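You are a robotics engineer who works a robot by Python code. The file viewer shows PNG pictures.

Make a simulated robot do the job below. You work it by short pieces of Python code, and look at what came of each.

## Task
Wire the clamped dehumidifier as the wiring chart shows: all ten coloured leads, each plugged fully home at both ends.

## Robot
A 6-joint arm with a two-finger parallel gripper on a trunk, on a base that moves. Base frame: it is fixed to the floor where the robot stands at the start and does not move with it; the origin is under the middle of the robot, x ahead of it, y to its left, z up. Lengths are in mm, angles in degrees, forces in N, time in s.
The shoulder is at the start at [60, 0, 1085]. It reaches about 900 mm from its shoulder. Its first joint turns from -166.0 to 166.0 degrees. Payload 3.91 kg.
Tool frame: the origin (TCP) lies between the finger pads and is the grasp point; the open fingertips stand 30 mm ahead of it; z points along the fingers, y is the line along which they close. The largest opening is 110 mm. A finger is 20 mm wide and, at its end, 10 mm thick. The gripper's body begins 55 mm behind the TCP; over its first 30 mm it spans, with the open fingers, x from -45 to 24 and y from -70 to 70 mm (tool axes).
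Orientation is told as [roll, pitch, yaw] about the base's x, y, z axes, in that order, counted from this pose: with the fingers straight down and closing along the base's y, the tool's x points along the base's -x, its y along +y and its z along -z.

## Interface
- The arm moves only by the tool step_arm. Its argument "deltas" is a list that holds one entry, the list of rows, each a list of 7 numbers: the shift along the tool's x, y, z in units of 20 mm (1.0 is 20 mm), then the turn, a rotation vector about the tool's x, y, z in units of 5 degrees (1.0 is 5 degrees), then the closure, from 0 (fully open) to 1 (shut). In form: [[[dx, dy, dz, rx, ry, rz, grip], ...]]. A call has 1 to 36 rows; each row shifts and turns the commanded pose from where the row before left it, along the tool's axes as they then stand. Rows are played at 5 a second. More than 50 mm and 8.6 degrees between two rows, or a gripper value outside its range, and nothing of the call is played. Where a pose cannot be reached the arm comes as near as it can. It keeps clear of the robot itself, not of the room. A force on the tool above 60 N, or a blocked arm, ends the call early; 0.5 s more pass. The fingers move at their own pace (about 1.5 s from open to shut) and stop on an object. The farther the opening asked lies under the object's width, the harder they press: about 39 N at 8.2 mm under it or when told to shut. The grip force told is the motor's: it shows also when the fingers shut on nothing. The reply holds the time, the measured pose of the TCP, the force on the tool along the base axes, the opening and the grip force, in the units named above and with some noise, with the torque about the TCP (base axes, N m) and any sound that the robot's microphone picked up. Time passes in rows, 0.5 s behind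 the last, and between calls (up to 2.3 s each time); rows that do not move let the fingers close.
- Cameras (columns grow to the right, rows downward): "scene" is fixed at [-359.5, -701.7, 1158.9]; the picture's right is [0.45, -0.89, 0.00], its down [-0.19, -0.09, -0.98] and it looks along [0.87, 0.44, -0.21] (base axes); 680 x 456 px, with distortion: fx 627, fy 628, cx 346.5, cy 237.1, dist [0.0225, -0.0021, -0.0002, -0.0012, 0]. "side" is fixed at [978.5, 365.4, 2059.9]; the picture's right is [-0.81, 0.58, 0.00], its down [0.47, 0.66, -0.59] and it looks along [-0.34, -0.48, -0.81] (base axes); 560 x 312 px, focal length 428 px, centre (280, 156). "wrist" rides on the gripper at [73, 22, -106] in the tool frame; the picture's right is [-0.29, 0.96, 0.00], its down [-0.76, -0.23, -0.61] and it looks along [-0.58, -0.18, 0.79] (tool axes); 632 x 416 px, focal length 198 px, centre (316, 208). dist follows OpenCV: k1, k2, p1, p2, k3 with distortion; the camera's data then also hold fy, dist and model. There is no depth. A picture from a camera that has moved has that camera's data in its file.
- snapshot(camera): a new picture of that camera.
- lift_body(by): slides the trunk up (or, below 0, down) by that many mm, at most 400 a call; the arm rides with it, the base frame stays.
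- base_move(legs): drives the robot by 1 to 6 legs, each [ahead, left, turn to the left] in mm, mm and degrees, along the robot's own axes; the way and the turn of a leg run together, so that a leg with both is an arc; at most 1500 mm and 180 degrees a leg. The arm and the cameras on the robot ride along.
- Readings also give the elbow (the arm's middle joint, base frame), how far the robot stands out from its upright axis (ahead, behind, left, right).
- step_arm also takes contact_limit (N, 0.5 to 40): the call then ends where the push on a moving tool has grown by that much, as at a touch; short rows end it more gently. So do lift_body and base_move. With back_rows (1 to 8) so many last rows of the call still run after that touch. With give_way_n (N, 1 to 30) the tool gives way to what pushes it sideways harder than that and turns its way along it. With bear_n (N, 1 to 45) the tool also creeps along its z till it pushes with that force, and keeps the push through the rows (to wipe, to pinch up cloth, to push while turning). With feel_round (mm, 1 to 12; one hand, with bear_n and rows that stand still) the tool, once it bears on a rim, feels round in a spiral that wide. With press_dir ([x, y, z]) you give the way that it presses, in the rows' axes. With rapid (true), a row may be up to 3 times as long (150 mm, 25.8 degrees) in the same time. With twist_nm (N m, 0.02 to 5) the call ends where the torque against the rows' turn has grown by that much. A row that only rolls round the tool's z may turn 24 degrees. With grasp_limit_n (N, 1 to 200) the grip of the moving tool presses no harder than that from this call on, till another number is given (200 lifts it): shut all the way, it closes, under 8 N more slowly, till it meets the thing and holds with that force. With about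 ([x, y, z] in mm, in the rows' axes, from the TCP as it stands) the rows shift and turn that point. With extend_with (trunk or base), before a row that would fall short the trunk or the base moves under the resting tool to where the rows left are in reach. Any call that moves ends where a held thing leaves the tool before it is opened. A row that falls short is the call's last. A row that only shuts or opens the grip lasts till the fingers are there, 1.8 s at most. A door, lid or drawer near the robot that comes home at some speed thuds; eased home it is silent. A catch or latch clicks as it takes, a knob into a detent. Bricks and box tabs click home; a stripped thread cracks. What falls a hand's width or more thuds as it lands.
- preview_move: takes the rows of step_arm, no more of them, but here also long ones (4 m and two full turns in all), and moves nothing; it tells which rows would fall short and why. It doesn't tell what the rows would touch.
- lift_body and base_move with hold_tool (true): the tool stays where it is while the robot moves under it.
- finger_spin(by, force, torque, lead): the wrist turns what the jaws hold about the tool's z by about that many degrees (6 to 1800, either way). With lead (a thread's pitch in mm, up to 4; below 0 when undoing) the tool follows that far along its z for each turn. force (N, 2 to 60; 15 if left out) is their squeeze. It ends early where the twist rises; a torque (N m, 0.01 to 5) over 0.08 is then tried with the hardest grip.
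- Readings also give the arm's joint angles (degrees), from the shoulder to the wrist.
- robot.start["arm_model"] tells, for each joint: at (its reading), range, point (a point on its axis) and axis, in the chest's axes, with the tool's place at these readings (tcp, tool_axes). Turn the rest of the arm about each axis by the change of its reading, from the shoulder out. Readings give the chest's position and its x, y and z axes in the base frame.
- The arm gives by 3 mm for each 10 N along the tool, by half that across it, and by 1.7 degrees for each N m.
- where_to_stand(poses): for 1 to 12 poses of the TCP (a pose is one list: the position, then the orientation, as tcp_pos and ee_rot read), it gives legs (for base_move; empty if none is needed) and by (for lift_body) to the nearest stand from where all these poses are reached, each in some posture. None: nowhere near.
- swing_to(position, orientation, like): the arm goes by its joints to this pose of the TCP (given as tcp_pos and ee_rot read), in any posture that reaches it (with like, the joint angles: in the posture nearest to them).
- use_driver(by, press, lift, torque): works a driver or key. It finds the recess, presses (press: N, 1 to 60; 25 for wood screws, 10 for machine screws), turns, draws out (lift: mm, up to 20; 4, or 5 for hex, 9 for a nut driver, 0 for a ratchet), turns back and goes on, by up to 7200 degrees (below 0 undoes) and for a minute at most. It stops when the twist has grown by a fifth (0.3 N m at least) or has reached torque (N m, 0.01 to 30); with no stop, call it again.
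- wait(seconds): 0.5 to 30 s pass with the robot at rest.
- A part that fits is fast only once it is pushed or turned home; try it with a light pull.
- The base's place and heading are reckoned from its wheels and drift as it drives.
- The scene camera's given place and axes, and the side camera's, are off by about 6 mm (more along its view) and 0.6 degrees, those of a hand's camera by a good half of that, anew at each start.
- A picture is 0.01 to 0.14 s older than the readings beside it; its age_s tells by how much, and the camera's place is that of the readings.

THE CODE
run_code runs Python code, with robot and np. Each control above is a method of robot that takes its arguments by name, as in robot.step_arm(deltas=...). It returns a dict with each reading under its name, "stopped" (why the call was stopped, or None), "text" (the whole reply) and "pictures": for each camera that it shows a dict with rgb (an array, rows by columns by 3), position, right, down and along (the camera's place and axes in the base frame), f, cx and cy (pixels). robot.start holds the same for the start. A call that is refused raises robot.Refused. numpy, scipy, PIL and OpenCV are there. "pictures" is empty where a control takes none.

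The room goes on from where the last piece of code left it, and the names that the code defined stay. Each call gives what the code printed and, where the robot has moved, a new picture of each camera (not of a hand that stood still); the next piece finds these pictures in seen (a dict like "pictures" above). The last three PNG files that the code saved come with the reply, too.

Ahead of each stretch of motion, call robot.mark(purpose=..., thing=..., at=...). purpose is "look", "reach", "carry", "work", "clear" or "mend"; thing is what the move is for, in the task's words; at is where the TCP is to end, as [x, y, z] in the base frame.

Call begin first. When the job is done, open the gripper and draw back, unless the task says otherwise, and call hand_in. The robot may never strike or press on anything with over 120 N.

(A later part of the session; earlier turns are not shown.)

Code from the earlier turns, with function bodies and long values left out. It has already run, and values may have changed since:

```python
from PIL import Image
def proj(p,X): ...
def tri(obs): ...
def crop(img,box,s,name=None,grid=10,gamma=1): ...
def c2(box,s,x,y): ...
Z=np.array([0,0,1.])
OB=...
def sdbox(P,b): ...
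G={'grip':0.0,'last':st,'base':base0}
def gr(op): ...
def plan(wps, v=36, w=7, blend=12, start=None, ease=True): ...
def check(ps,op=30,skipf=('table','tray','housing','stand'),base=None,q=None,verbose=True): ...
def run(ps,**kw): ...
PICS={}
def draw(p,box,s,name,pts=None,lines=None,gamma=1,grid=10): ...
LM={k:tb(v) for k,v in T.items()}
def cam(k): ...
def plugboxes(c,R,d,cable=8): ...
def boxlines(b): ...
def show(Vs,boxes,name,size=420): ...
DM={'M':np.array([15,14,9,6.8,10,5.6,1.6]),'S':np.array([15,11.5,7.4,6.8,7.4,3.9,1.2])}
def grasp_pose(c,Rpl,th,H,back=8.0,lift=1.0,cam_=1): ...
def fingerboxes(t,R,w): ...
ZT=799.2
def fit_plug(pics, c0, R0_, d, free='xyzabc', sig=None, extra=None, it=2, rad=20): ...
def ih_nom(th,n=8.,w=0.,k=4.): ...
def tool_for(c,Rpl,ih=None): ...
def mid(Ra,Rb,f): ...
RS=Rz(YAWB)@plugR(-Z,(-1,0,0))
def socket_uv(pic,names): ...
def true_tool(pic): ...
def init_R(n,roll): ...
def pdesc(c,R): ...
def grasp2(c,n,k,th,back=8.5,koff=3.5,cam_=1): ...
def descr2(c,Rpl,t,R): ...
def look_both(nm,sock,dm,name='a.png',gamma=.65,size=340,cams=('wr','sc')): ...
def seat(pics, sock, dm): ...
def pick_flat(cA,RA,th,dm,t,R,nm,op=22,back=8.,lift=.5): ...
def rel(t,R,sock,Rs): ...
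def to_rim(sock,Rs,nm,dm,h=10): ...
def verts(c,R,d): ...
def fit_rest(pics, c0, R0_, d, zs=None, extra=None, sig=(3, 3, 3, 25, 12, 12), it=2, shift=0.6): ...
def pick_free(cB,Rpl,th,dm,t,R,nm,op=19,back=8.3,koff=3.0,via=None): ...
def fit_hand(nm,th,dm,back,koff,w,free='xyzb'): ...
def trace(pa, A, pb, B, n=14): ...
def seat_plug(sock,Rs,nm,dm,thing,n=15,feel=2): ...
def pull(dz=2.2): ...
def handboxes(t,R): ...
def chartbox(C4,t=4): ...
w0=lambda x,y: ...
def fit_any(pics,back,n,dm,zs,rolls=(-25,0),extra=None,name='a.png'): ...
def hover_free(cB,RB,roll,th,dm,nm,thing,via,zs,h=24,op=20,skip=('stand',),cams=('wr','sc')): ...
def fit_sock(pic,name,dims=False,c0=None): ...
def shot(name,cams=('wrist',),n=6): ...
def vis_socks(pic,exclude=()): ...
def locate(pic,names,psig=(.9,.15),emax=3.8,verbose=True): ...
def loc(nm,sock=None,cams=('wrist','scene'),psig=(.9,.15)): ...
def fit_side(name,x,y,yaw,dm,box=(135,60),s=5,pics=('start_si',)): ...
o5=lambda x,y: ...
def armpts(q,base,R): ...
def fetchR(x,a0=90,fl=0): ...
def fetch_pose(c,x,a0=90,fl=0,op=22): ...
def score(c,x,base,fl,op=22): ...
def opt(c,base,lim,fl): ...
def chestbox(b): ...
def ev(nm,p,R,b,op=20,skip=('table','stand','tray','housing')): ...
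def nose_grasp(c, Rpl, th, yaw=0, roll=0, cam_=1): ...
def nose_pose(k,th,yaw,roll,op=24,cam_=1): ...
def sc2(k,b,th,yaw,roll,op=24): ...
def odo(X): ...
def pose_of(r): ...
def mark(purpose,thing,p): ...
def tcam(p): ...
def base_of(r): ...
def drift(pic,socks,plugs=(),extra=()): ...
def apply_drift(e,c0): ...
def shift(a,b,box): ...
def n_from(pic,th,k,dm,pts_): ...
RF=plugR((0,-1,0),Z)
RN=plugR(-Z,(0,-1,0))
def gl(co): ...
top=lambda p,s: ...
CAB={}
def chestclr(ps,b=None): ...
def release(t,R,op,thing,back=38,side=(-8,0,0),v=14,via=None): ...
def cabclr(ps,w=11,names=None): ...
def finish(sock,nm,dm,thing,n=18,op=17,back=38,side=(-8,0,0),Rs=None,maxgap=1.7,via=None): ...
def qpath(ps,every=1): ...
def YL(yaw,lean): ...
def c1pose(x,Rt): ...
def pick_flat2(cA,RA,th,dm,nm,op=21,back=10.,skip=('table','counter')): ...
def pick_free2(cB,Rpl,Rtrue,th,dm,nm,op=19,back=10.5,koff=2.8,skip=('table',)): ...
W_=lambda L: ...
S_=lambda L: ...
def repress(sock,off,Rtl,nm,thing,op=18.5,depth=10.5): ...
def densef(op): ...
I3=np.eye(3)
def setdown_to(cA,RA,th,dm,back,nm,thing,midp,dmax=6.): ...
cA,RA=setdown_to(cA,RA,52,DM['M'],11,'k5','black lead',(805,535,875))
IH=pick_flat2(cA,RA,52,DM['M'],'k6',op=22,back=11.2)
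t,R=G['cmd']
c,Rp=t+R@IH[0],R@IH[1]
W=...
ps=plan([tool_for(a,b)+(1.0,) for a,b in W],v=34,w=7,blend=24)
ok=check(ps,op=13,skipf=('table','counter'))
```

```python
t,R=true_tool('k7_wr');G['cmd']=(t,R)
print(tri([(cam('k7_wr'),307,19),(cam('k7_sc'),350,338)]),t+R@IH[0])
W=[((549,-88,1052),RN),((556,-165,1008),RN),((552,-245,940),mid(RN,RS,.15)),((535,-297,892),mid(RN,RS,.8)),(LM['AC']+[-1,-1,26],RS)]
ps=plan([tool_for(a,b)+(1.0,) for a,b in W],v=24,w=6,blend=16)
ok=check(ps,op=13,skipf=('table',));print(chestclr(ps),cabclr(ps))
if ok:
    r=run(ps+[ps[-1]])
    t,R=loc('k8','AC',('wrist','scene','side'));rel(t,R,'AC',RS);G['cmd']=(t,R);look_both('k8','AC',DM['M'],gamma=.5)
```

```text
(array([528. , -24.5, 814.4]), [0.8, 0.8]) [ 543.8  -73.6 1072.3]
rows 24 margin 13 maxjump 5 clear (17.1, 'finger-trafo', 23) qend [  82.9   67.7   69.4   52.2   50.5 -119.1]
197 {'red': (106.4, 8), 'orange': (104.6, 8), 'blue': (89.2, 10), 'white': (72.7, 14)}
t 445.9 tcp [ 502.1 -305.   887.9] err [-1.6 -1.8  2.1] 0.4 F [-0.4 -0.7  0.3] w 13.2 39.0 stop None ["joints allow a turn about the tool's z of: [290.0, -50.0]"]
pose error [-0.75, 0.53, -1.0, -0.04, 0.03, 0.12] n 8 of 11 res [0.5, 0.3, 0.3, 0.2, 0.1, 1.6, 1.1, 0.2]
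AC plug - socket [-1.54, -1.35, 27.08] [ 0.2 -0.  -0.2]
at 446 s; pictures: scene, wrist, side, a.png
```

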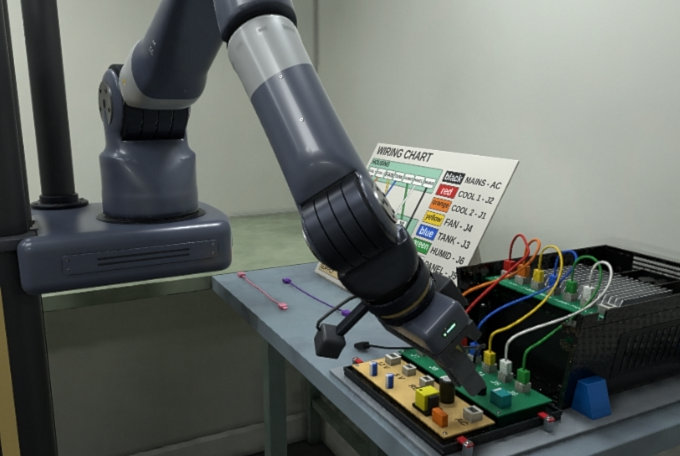

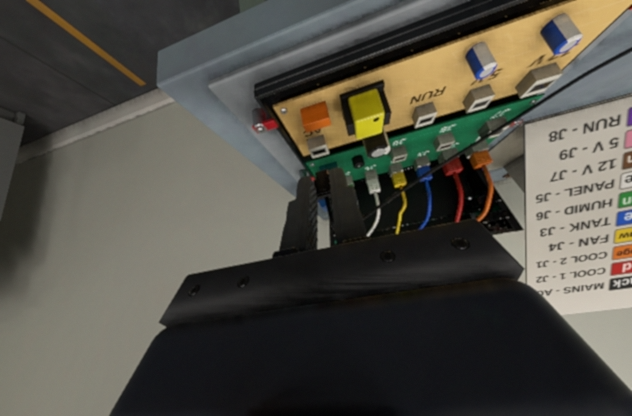

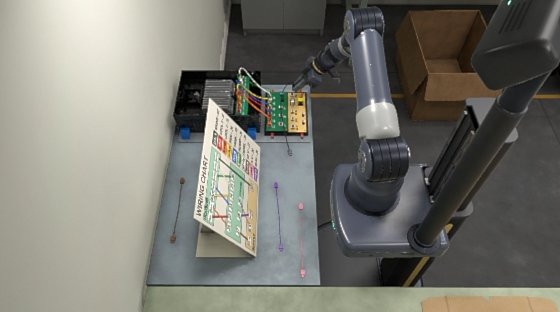

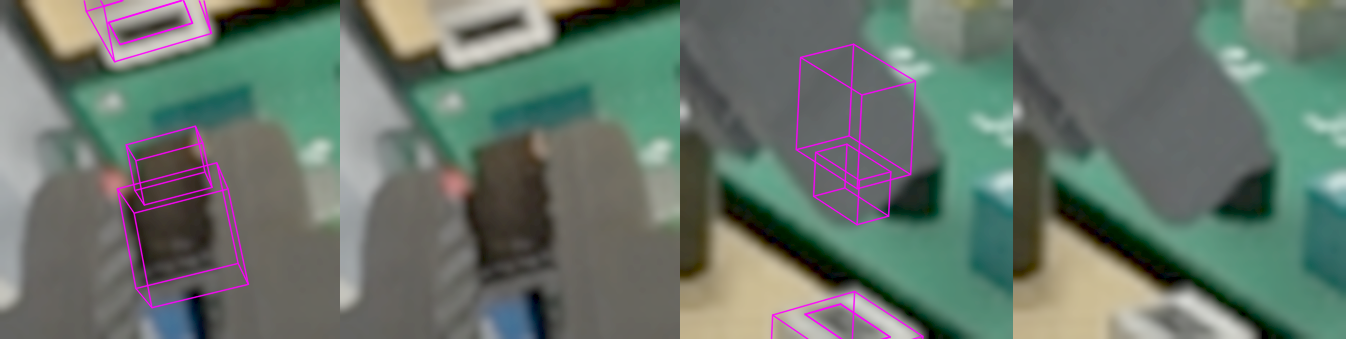

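```python
r=to_rim('AC',RS,'k9',DM['M'],h=10.5);look_both('k9','AC',DM['M'],gamma=.5)
print([(o[0],np.round(proj(cam('k9_wr'),LM[o[0]])[0]-o[1],1).tolist(),round(o[2],1)) for o in socket_uv('k9_wr',vis_socks('k9_wr',('AC',)))])
```

```text
t 447.1 tcp [ 505.  -302.8  871.7] err [ 0.3 -0.6  1.4] 0.32 F [0.5 0.5 0.3] w 13.2 39.0 stop None ["joints allow a turn about the tool's z of: [290.0, -50.0]"]
pose error [-0.86, 0.72, -1.4, 0.01, 0.07, 0.02] n 10 of 11 res [0.3, 0.5, 0.4, 0.3, 0.1, 3.3, 0.1, 0.3, 0.1, 0.2]
AC plug - socket [-0.05, -0.66, 11.28] [ 0.2 -0.1 -0.2]
[('J1', [0.0, 0.2], np.float64(2.9)), ('J2', [-0.0, -0.5], np.float64(2.6)), ('J3', [0.3, -0.2], np.float64(2.4)), ('J4', [-0.1, -0.2], np.float64(3.3)), ('J5', [0.0, 0.0], np.float64(2.5)), ('J7', [0.0, 0.0], np.float64(4.1)), ('J8', [-0.1, -0.0], np.float64(1.5)), ('J9', [-0.0, 0.2], np.float64(3.7)), ('12V', [-0.2, 0.1], np.float64(2.3)), ('5V', [0.1, -0.0], np.float64(2.3)), ('RUN', [0.4, -0.2], np.float64(2.2))]
at 447 s; pictures: scene, wrist, side, a.png
```

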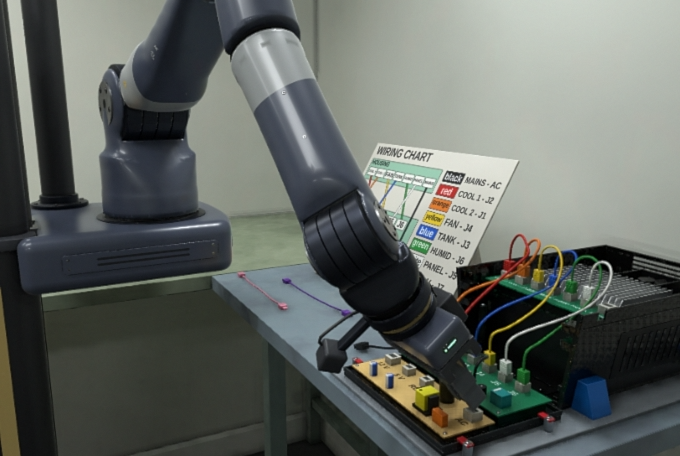

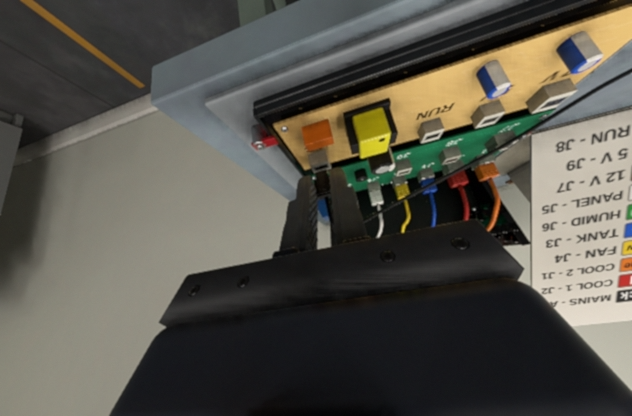

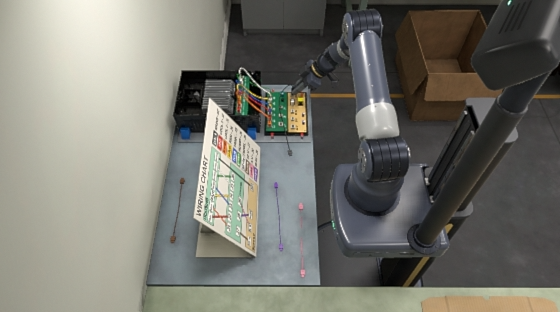

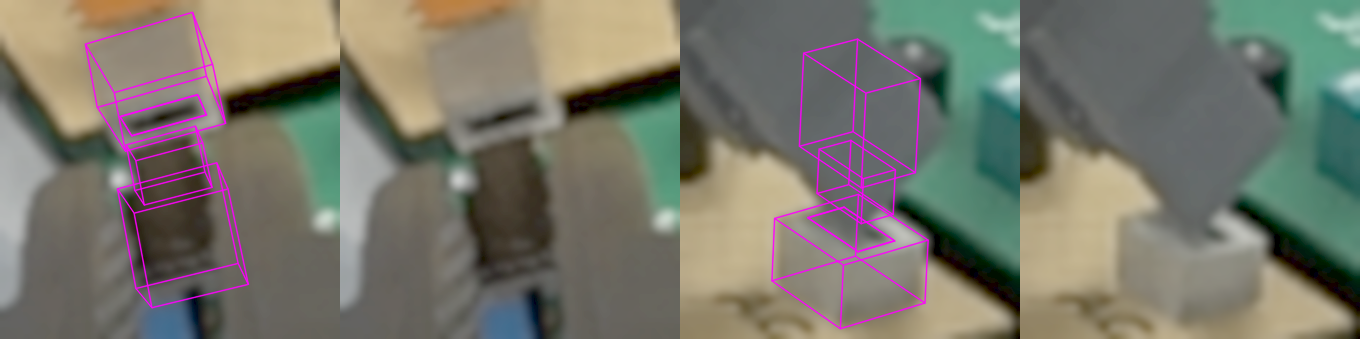

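```python
ok=finish('AC','k10',DM['M'],'black lead',n=22,op=17.5,back=42,side=(-8,-2,2),maxgap=1.5);print(ok)
```

```text
t 448.5 tcp [ 505.7 -301.1  867.9] err [1.  1.1 2.1] 0.35 F [ 1.6 -0.6  0.2] w 13.2 38.7 stop stopped in row 4: the force on the tool changed by as much as was asked; the commanded pose now lies on the row's line, as far along as the tool got ["joints allow a turn about the tool's z of: [290.0, -50.0]", "stopped in row 4: the force on the tool changed by as much as was asked; the commanded pose now lies on the row's line, as far along as the tool got"]
t 452.5 tcp [ 504.6 -302.5  858.7] err [-1.2 -1.5 -9.2] 3.96 F [-1.7  3.8  2.5] w 13.2 39.0 stop stopped in row 3: it sank and bears again, or is held from two sides; the commanded pose is now the measured one ['mean force: [0.49, -0.18, 9.18]', "joints allow a turn about the tool's z of: [290.0, -40.0]", 'the tool went since the first touch: [-2.1, 0.2, -7.0]', 'heard: snap', 'stopped in row 3: it sank and bears again, or is held from two sides; the commanded pose is now the measured one']
pose error [-1.08, -0.24, -1.94, -0.01, -0.01, -0.03] n 5 of 8 res [0.4, 2.3, 0.5, 0.1, 0.3]
AC plug - socket [1.14, 0.38, -0.21] [ 0.1 -3.7  0.6]
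t 453.7 tcp [ 504.7 -302.5  858.8] err [ 0.6 -0.4 -1.5] 0.27 F [-2.5  2.8 -3.1] w 13.2 38.6 stop None ['mean force: [-0.53, 3.51, -2.31]', "joints allow a turn about the tool's z of: [290.0, -40.0]"]
pull force [-0.53, 3.51, -2.31]
t 454.4 tcp [ 505.7 -303.7  857.6] err [ 1.6 -1.6 -1.1] 0.22 F [ 0.3 -0.3  0.1] w 17.3 0.1 stop None ["joints allow a turn about the tool's z of: [290.0, -40.0]"]
t 456.8 tcp [ 468.5 -306.6  892.2] err [ 0.4 -2.3  0.2] 0.22 F [0.6 0.2 0.1] w 17.3 0.0 stop None ["joints allow a turn about the tool's z of: [290.0, -40.0]"]
pose error [-0.23, 0.44, -0.42, -0.0, 0.01, -0.02] n 11 of 12 res [0.5, 1.2, 0.3, 0.3, 0.3, 0.3, 0.4, 0.2, 0.2, 0.3, 0.1]
seat -1.0 -0.5
True
at 457 s; pictures: scene, wrist, side, b.png
```

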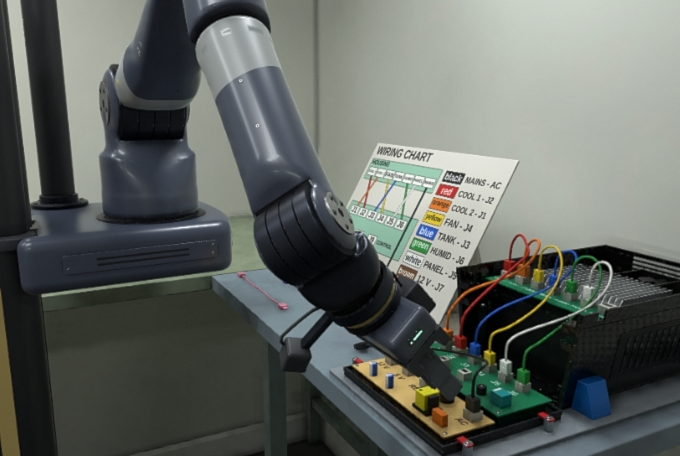

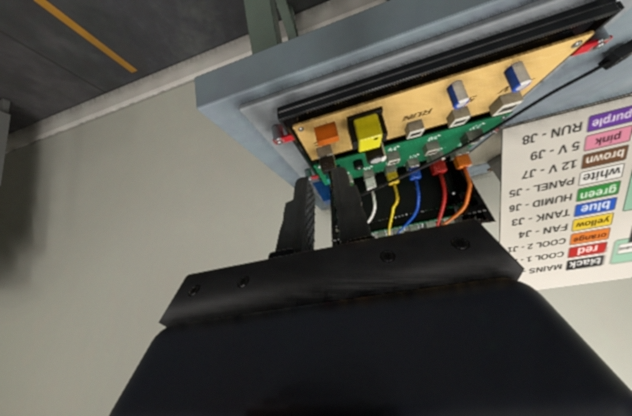

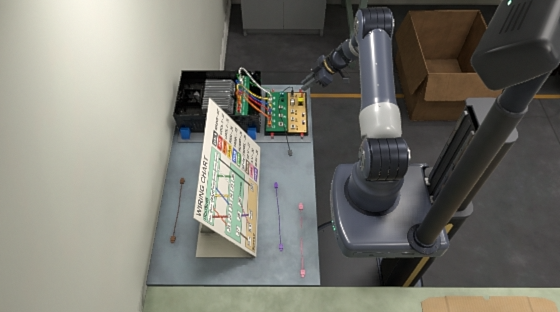

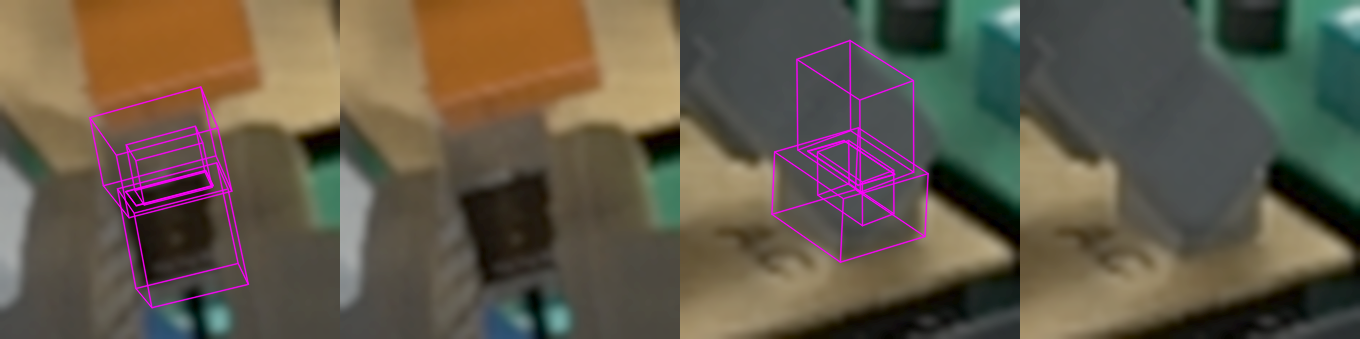

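```python
b_,e1=tri([(cam('k10r_wr'),602,64),(cam('k10r_si'),290,150),(cam('k10r_sc'),367,345)])
n_,e2=tri([(cam('k10r_wr'),631,46),(cam('k10r_si'),291,156),(cam('k10r_sc'),354,347)])
print(b_,e1,n_,e2,np.linalg.norm(n_-b_))
cB,RB=fit_any(['k10r_sc','k10r_si','k8_sc'],b_,n_-b_,DM['M'],ZT,rolls=(-40,-15,10))
draw(cam('k10r_wr'),(570,25,632,85),10,'b.png',lines=[l for b in plugboxes(cB,RB,DM['M'])[:2] for l in boxlines(b)],gamma=.6);
```

```text
[541.4 -48.5 808.3] [1.8, 3.9, 2.2] [536.4 -27.1 800.1] [4.4, 2.3, 2.1] 23.465358713405653
2.36 shoulder [538.71, -35.4, 804.06] heading 108.8 dip 16.9 roll -6.9 k [-0.21, 0.23, 0.95]
2.35 shoulder [538.46, -35.28, 804.22] heading 104.3 dip 17.2 roll -9.7 k [-0.24, 0.24, 0.94]
2.42 shoulder [538.34, -34.98, 804.02] heading 102.9 dip 16.5 roll -0.1 k [-0.06, 0.28, 0.96]
at 457 s; pictures: a.png, b.png
```

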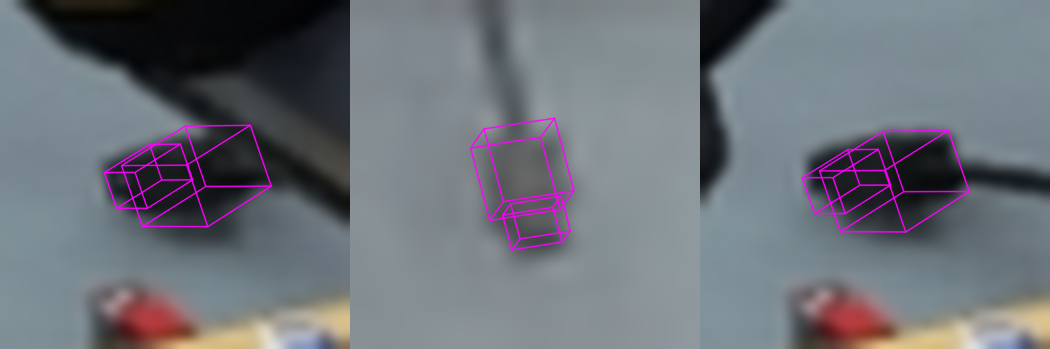

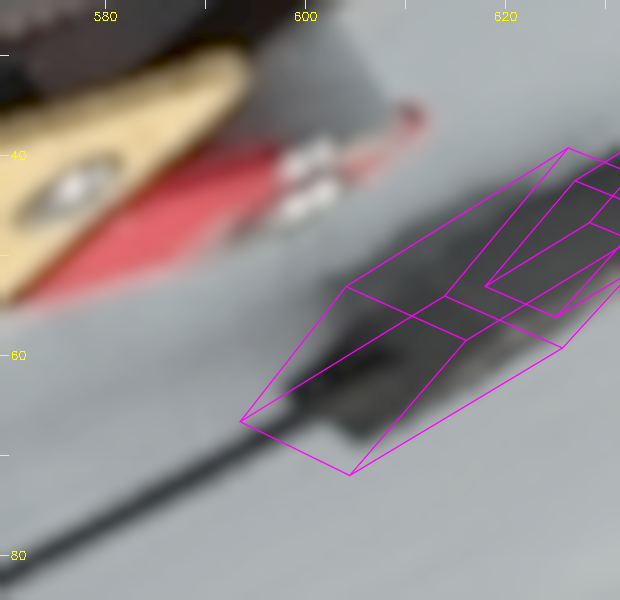

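```python
RB=init_R(RB[:,0],-5);cB=np.array([538,-34,804.4])
pg,Rg=grasp2(cB,RB[:,0],RB[:,2],50,11.3,3.2);ev('g',pg,Rg,G['base'],21,skip=('table',))
cB2,RB2=hover_free(cB,RB,0,50,DM['M'],'k11','black lead',[((470,-275,930),.12),((515,-135,925),.7)],ZT,h=25,op=21,skip=('table',))
crop(PICS['k11_wr']['rgb'],(285,140,365,220),8,'b.png',gamma=.6);
```

```text
g [57.8 67.4 83.3 15.  60.8  4.6] 51 28.9 finger-plate chest 148
rows 17 margin 50 maxjump 11 clear (24.3, 'finger-trafo', 0) qend [58.  64.1 84.  14.5 63.3  5.2]
t 460.7 tcp [542.7 -55.9 860.1] err [1.6 1.5 0.1] 0.32 F [ 0.  -0.6 -1. ] w 21.3 0.2 stop None ["joints allow a turn about the tool's z of: [160.0, -170.0]"]
shoulder [539.82, -33.22, 803.56] heading 102.4 dip 15.3 roll -1.1 k [-0.08, 0.25, 0.96]
1.62
at 461 s; pictures: scene, wrist, side, a.png, b.png
```

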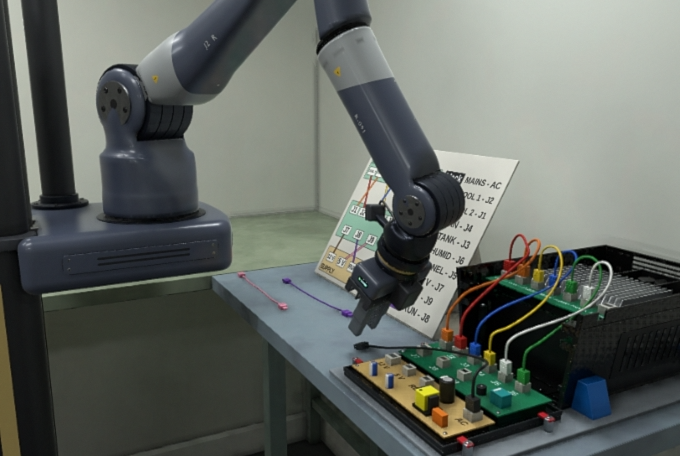

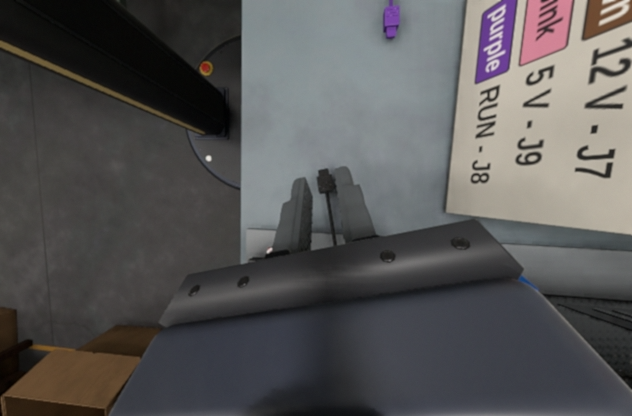

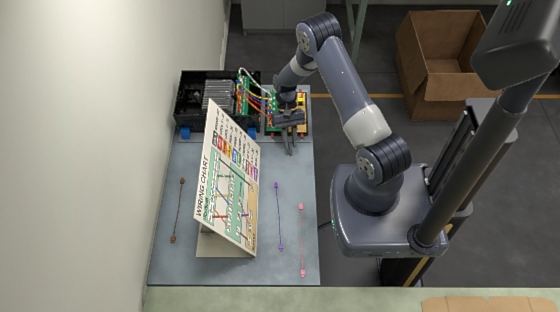

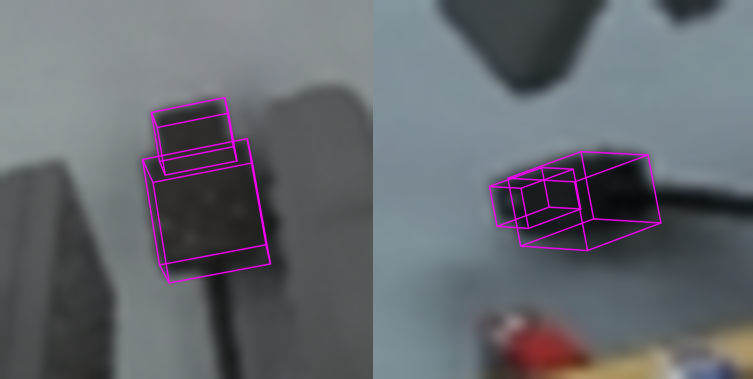

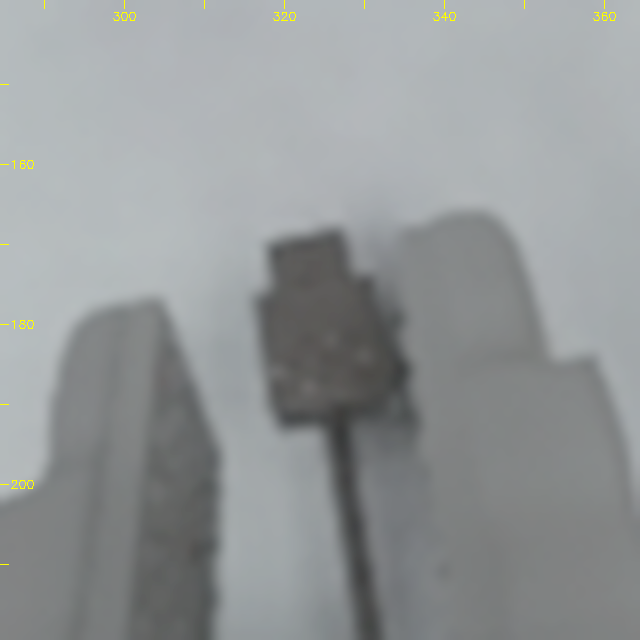

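```python
Rq=init_R(np.array([np.cos(np.radians(102.5))*np.cos(np.radians(16)),np.sin(np.radians(102.5))*np.cos(np.radians(16)),-np.sin(np.radians(16))]),-1)
IH=pick_free2(cB2+[0,0,.3],Rq,Rq,49,DM['M'],'k12',op=21,back=11.8,koff=3.3)
Image.fromarray(np.hstack([crop(PICS['r23_wr']['rgb'],(60,50,280,250),4,gamma=.6),crop(PICS['k12_sc']['rgb'],(490,240,650,400),5,gamma=.6)])).save('b.png');print(OB['hwallR'])
```

```text
rows 7 margin 50 maxjump 1 clear (28.8, 'body-hwallL', 6) qend [56.8 67.8 82.4 13.7 61.4 10.7]
t 462.4 tcp [543.3 -53.4 834.2] err [-0.5 -0.4 -0.3] 0.51 F [-0.   0.2 -0.1] w 21.3 0.0 stop None ["joints allow a turn about the tool's z of: [160.0, -180.0]"]
by the pose: theta 49.3 shoulder from C1 [10.9, -0.55, 3.65] y in plug axes [-0.004, -1.0, -0.003]
open fit 1.1 theta 49.3 shoulder from C1 [13.43, 0.62, -0.25] y in plug axes [-0.004, -1.0, -0.003]
t 463.2 tcp [543.8 -53.3 834.6] err [ 0.  -0.2  0.1] 0.54 F [ 0.4 -0.7  1.6] w 13.1 38.7 stop None ['mean force: [0.36, -0.13, 0.51]', "joints allow a turn about the tool's z of: [160.0, -180.0]"]
(array([ 799. , -337. ,  863.5]), array([156. ,   4. ,  64.5]), array([[1., 0., 0.],
       [0., 1., 0.],
       [0., 0., 1.]]))
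at 463 s; pictures: scene, wrist, side, a.png, b.png
```

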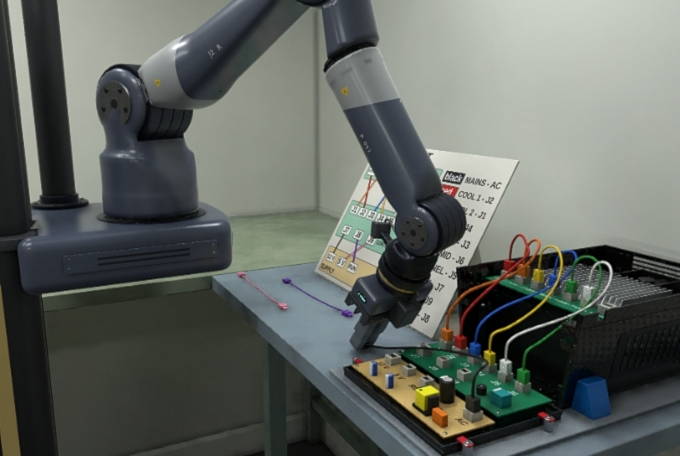

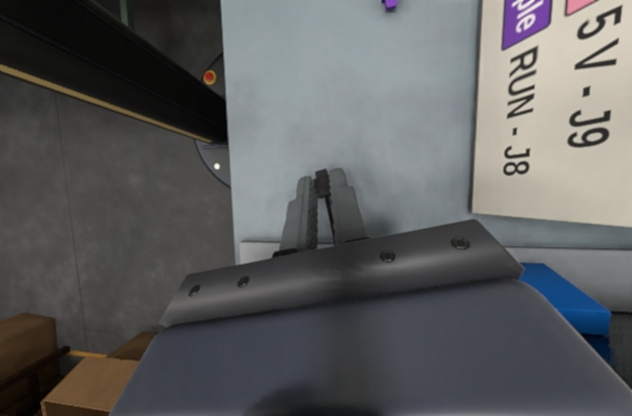

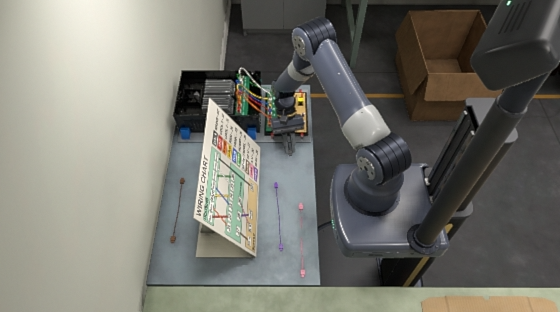

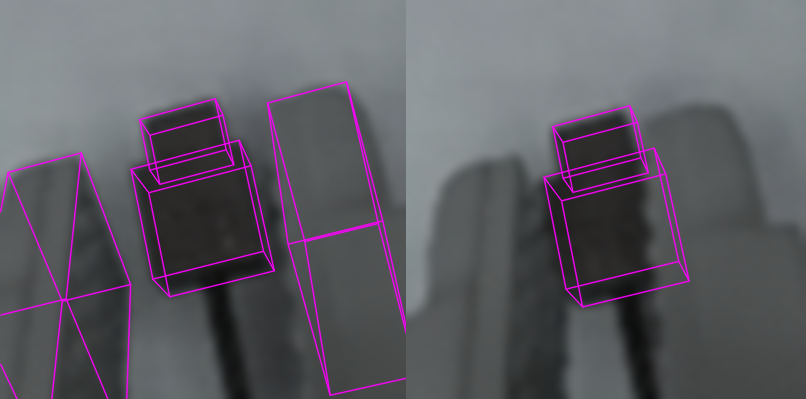

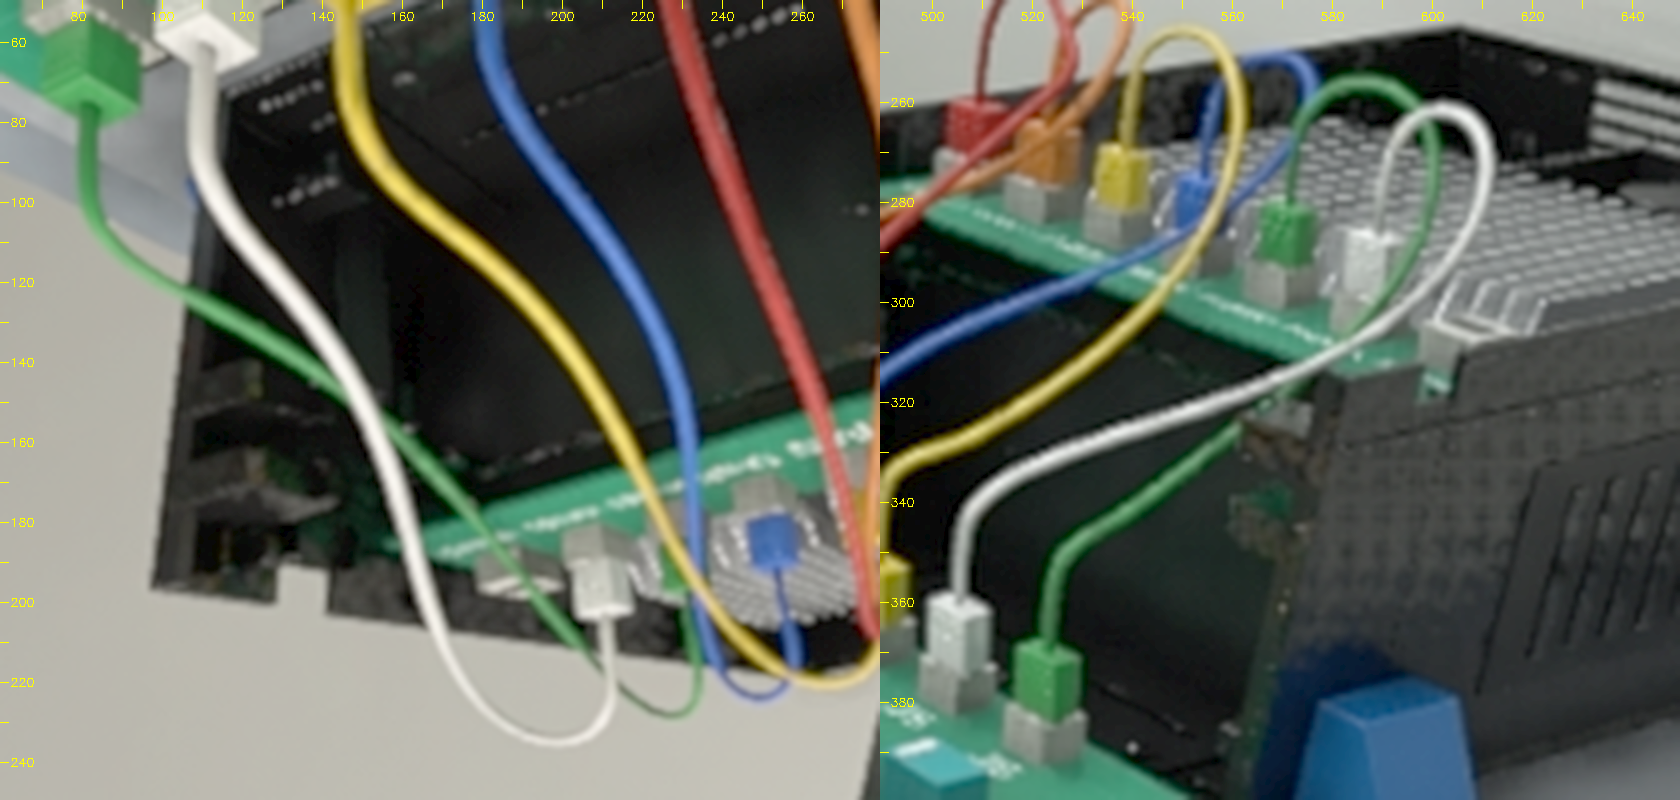

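```python
IH=ih_nom(49,12.1,0,3.1)
pw,psn=cam('r23_wr'),cam('k12_sc')
W_=lambda L:[c2((60,50),4,*x) for x in L];S_=lambda L:[c2((490,240),5,x[0]-880,x[1]) for x in L]
CAB['green']=trace(pw,W_([(89,105),(89,190),(110,245),(170,290),(270,345),(350,398),(430,470),(500,555),(560,625),(620,688),(670,715),(697,690),(694,630),(690,597)]),psn,S_([(1049,648),(1055,580),(1080,542),(1150,500),(1230,435),(1300,375),(1370,310),(1420,240),(1436,170),(1420,110),(1370,81),(1315,100),(1293,150),(1290,205)]),n=24)[0]
CAB['white']=trace(pw,W_([(203,47),(203,150),(230,220),(290,295),(345,375),(388,460),(412,560),(440,660),(490,720),(555,742),(597,722),(610,670),(606,620)]),psn,S_([(959,597),(968,515),(1020,470),(1120,433),(1230,398),(1330,355),(1420,295),(1475,220),(1485,155),(1450,110),(1405,122),(1386,170),(1380,232)]),n=24)[0]
print(np.hstack([CAB['green'],CAB['white']]).round(0).astype(int))
for nm,a_,b_ in(('front top',(152,590),(1312,368)),('notch f',(275,603),(1418,362)),('notch r',(328,612),(1455,347))):
    print(nm,*tri([(pw,)+tuple(W_([a_])[0]),(psn,)+tuple(S_([b_])[0])]))
```

```text
[[ 612 -286  854  611 -257  856]
 [ 612 -286  864  610 -257  866]
 [ 615 -288  874  612 -259  875]
 [ 622 -289  880  618 -261  883]
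 [ 632 -288  883  627 -264  887]
 [ 642 -288  885  635 -268  891]
 [ 651 -287  888  643 -272  894]
 [ 660 -287  892  651 -277  898]
 [ 669 -287  897  659 -282  901]
 [ 678 -288  903  666 -288  906]
 [ 686 -289  908  673 -294  910]
 [ 694 -291  914  679 -299  916]
 [ 702 -292  921  685 -305  922]
 [ 709 -292  927  690 -310  928]
 [ 716 -291  934  696 -314  936]
 [ 723 -290  942  702 -316  944]
 [ 728 -286  950  707 -315  952]
 [ 731 -281  958  713 -312  959]
 [ 732 -274  964  717 -305  965]
 [ 726 -266  967  720 -296  967]
 [ 723 -258  964  719 -286  965]
 [ 722 -252  956  719 -281  957]
 [ 720 -250  946  720 -279  947]
 [ 720 -251  936  720 -279  937]]
front top [ 644.4 -326.9  928.2] [0.3, 0.3]
notch f [ 671.4 -331.9  926. ] [0.4, 0.4]
notch r [ 683.5 -331.4  927. ] [0.8, 0.8]
at 463 s; pictures: none, as the robot has not moved
```

```python
OB['hwallR']=(np.array([799,-333,863.5]),np.array([156,5,64.8]),I3)
t,R=G['cmd'];c,Rp=t+R@IH[0],R@IH[1]
W=[(c+[0,-2,26],Rp),((555,-70,895),mid(Rp,RS,.25)),((605,-165,962),mid(Rp,RS,.6)),((645,-275,980),mid(Rp,RS,.92)),((675,-338,972),RS),((704,-339,953),RS)]
ps=plan([tool_for(a,b)+(1.0,) for a,b in W],v=26,w=6,blend=16)
print(cabclr(ps,w=13))
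if check(ps,op=13,skipf=('table',)):
    mark('carry','black lead',tool_for(LM['MAINS'],RS)[0]);r=run(ps+[ps[-1]])
    t,R=loc('k13',None,('wrist','scene','side'));rel(t,R,'MAINS',RS);G['cmd']=(t,R);look_both('k13','MAINS',DM['M'],gamma=.5)
    Image.fromarray(np.hstack([crop(PICS['k13_wr']['rgb'],(220,90,420,260),4,gamma=.6),crop(PICS['k13_sc']['rgb'],(510,205,680,375),4,gamma=.6)])).save('b.png')
```

```text
{'red': (64.1, 13), 'orange': (57.2, 10), 'blue': (75.1, 13), 'white': (12.5, 22), 'green': (42.8, 22)}
rows 23 margin 47 maxjump 8 clear (23.7, 'finger-hwallR', 22) qend [ 67.6  67.6  49.1  47.3  55.1 -91.9]
t 468.5 tcp [ 680.8 -337.8  984.1] err [1.  1.  2.9] 0.44 F [ 0.3 -0.2  0.2] w 13.1 39.3 stop None ["joints allow a turn about the tool's z of: [260.0, -80.0]"]
pose error [-1.18, 0.26, -2.07, -0.08, 0.03, 0.06] n 5 of 7 res [0.6, 0.4, 0.3, 0.3, 0.8]
MAINS plug - socket [-15.71, -32.28, 36.24] [-0.5 -0.1  0.1]
at 468 s; pictures: scene, wrist, side, a.png, b.png
```

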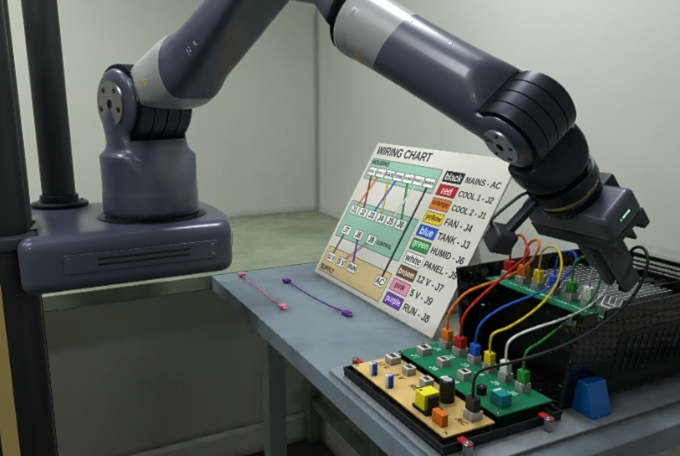

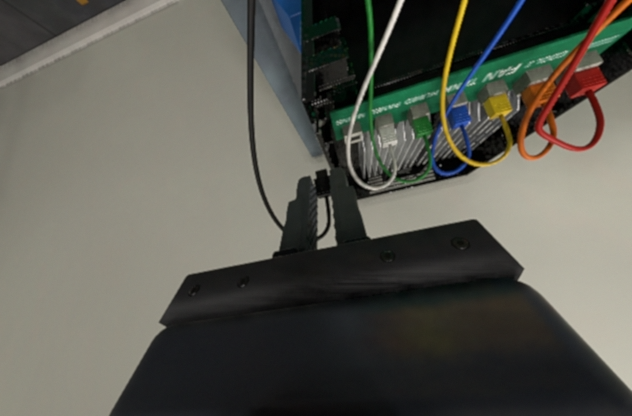

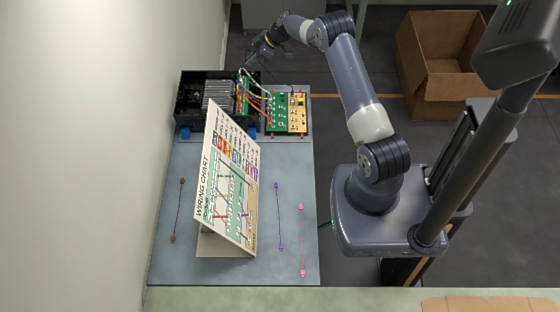

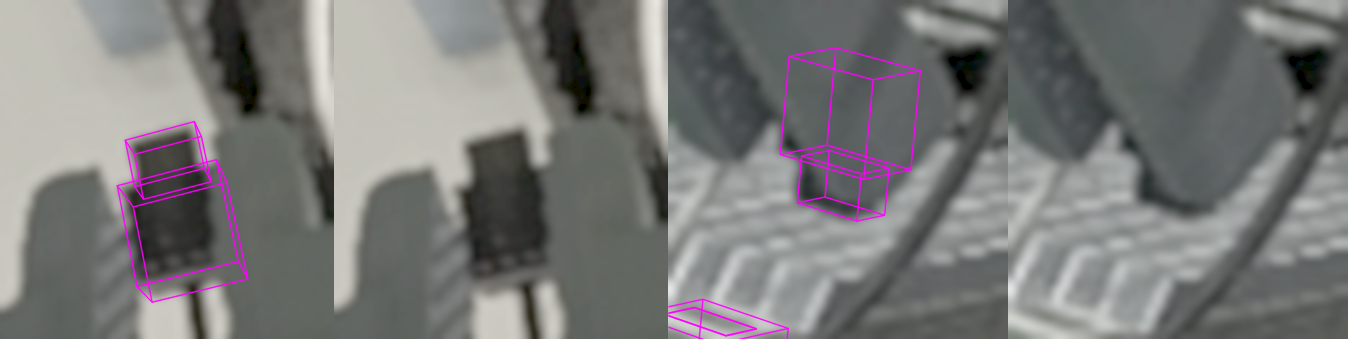

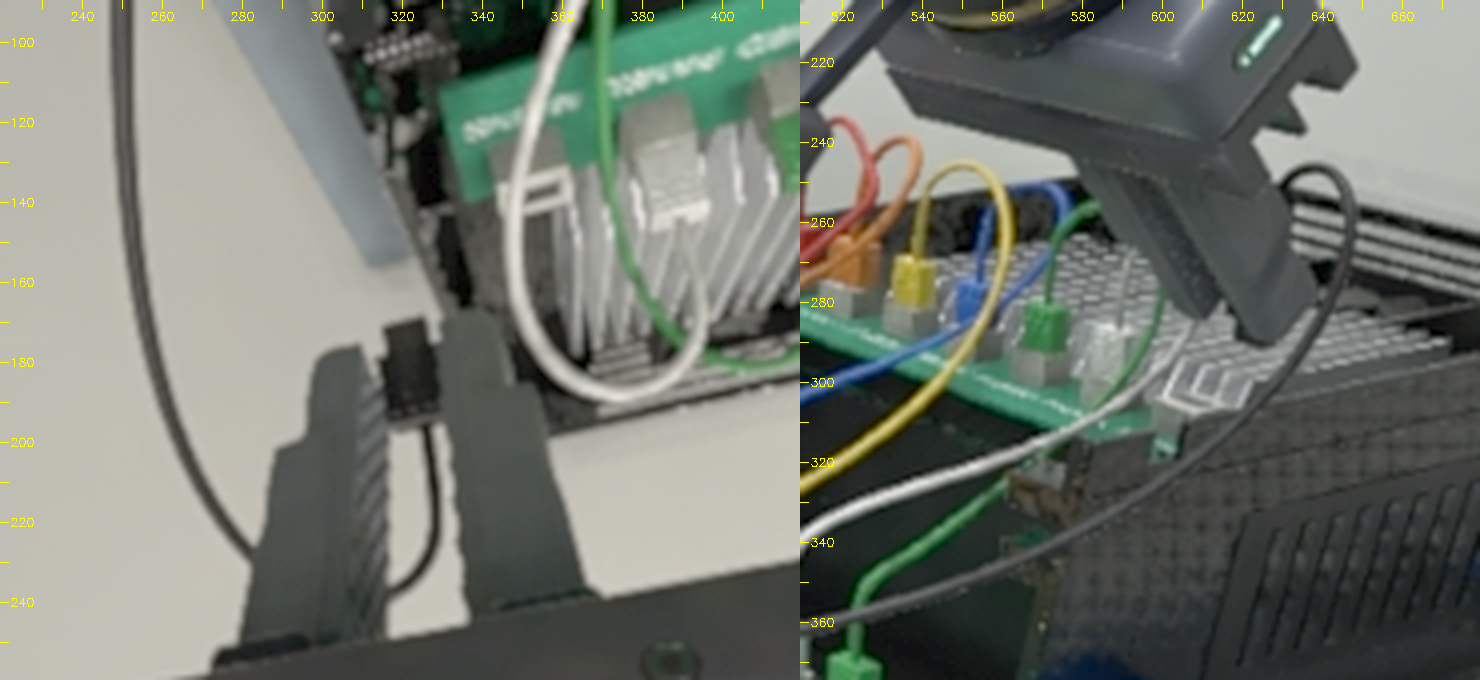

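```python
W=[((720,-339,940),RS),((721,-311,939),RS),((720.5,-306.5,934),RS),(LM['MAINS']+[0,0,11],RS)]
ps=plan([tool_for(a,b)+(1.0,) for a,b in W],v=6,w=6,blend=2.5)
print(len(ps),check(ps,op=13,skipf=('table','housing')),min(sdbox(verts(p+R_@IH[0],R_@IH[1],DM['M']),OB['hwallR']).min() for p,R_,g in ps));r=run(ps+[ps[-1]],contact_limit=3)
t,R=loc('k14','MAINS',('wrist','scene'));rel(t,R,'MAINS',RS);G['cmd']=(t,R);look_both('k14','MAINS',DM['M'],gamma=.6)
Image.fromarray(np.hstack([crop(PICS['k14_wr']['rgb'],(220,90,420,260),4,gamma=.6),crop(PICS['k14_sc']['rgb'],(510,205,680,375),4,gamma=.6)])).save('b.png')
```

```text
rows 13 margin 45 maxjump 2 clear (5.6, 'finger-hwallR', 12) qend [ 65.   66.5  56.3  51.   49.3 -95.9]
13 True 4.181855584650403
t 471.7 tcp [ 696.6 -306.3  956.1] err [ 1.4 -0.5 -1.8] 0.43 F [-0.7  0.1 -0.6] w 13.1 38.6 stop None ["joints allow a turn about the tool's z of: [260.0, -70.0]"]
pose error [0.13, -0.6, -1.14, -0.16, 0.01, 0.03] n 4 of 6 res [0.4, 0.4, 0.6, 1.2]
MAINS plug - socket [1.55, -0.17, 9.04] [ 0.2 -0.4  0.1]
at 472 s; pictures: scene, wrist, side, a.png, b.png
```

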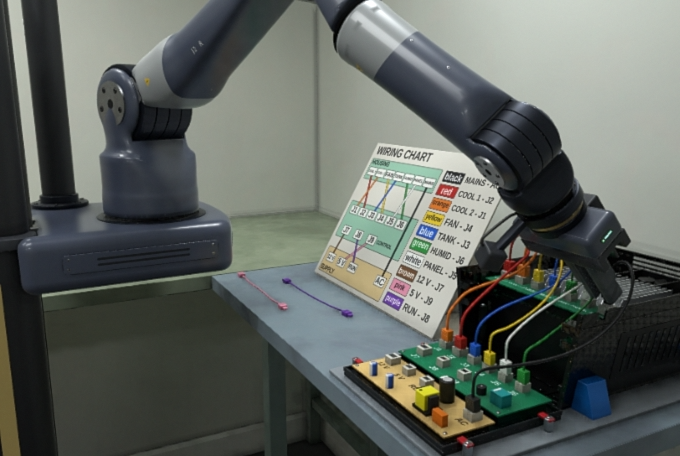

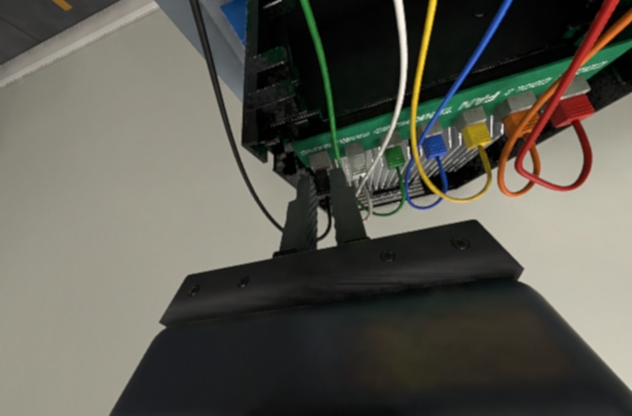

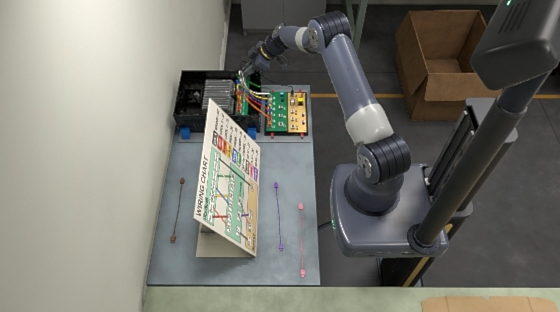

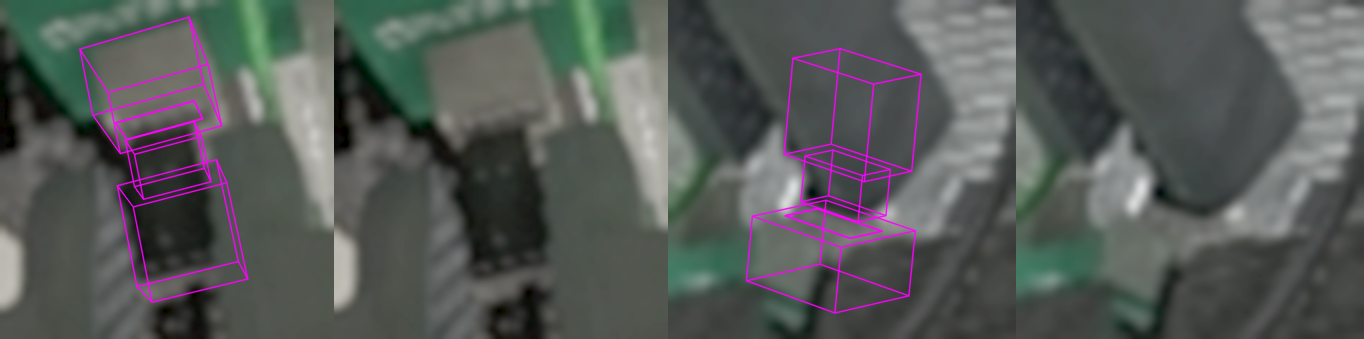

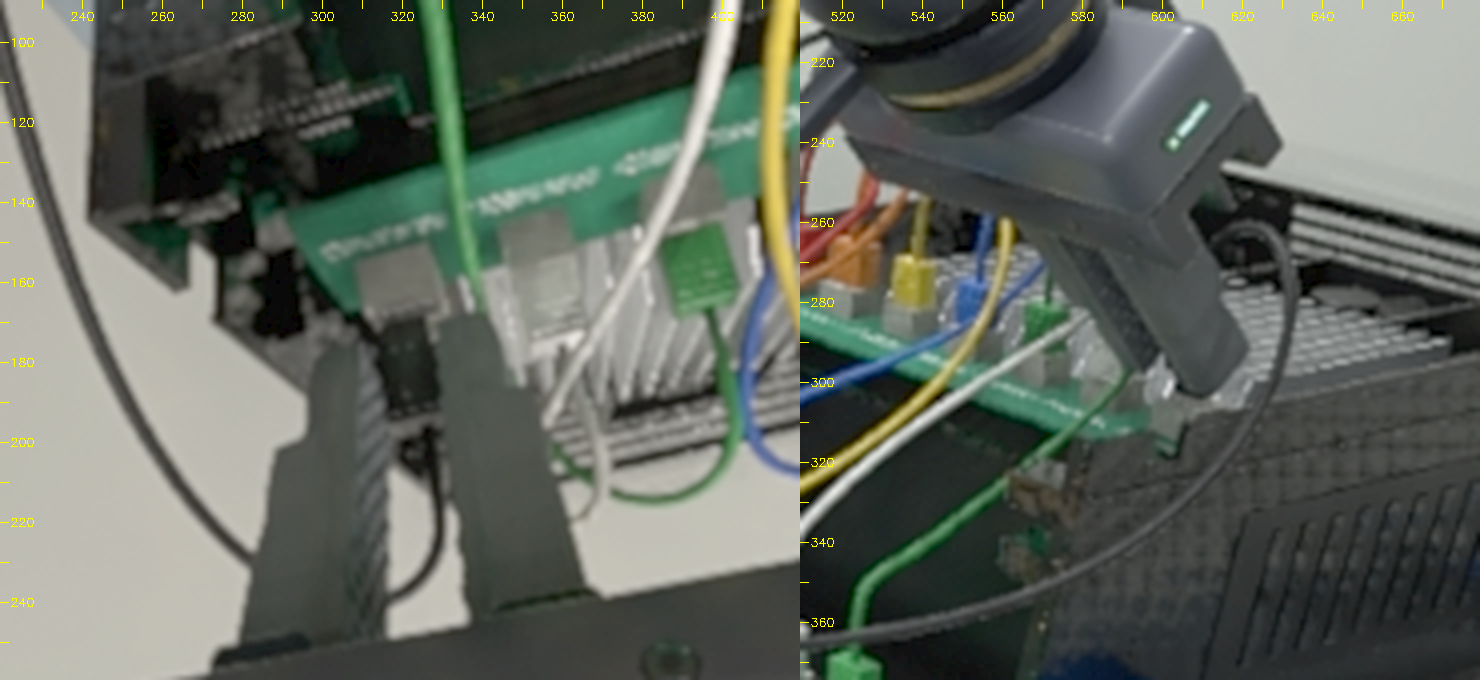

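```python
ok=finish('MAINS','k15',DM['M'],'black lead',n=22,op=17.5,back=52,side=(-8,-16,0),via=[(18,(0,0,0)),(30,(0,-14,0))],maxgap=1.6)
print(ok)
if ok is not False or 'k15r_wr' in PICS:
    Image.fromarray(np.hstack([crop(PICS['k15r_wr']['rgb'],(240,70,540,240),3,gamma=.6),crop(PICS['k15r_sc']['rgb'],(470,215,680,385),3,gamma=.6)])).save('a.png')
```

```text
t 472.7 tcp [ 694.5 -307.3  954.4] err [-0.7 -1.6  1.5] 0.52 F [ 0.3 -0.5  0. ] w 13.1 38.5 stop None ["joints allow a turn about the tool's z of: [260.0, -70.0]"]
t 477.8 tcp [ 694.7 -307.   946. ] err [-0.6 -1.2 -6.9] 3.2 F [-2.4  2.3  1.6] w 13.1 39.1 stop stopped in row 3: it sank and bears again, or is held from two sides; the commanded pose is now the measured one ['mean force: [-1.07, 0.72, 8.91]', "joints allow a turn about the tool's z of: [270.0, -70.0]", 'the tool went since the first touch: [0.7, 0.1, -7.9]', 'heard: snap', 'stopped in row 3: it sank and bears again, or is held from two sides; the commanded pose is now the measured one']
pose error [-0.16, 0.38, -0.7, -0.08, 0.01, 0.04] n 4 of 6 res [0.2, 0.2, 0.2, 1.0]
MAINS plug - socket [0.73, -0.38, -0.11] [-0.2 -3.   0.9]
t 479.0 tcp [ 694.8 -307.   946.1] err [ 0.2 -0.6 -1.6] 0.28 F [-3.6  2.8 -1.6] w 13.1 38.5 stop None ['mean force: [-0.79, 3.8, -1.92]', "joints allow a turn about the tool's z of: [270.0, -70.0]"]
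pull force [-0.79, 3.8, -1.92]
t 479.7 tcp [ 695.3 -307.3  945.4] err [ 0.7 -0.9 -0.7] 0.6 F [-0.5 -0.7  1.6] w 17.2 0.1 stop None ["joints allow a turn about the tool's z of: [270.0, -70.0]"]
t 482.7 tcp [ 651.5 -323.   982.9] err [ 1.  -0.4 -0.6] 0.71 F [0.4 0.  0.1] w 17.2 0.1 stop None ["joints allow a turn about the tool's z of: [270.0, -70.0]"]
pose error [0.23, 0.36, -0.85, 0.02, 0.01, -0.01] n 6 of 7 res [0.1, 0.3, 0.4, 0.3, 0.0, 0.5]
seat 5.0 -0.25
True
at 483 s; pictures: scene, wrist, side, b.png, a.png
```

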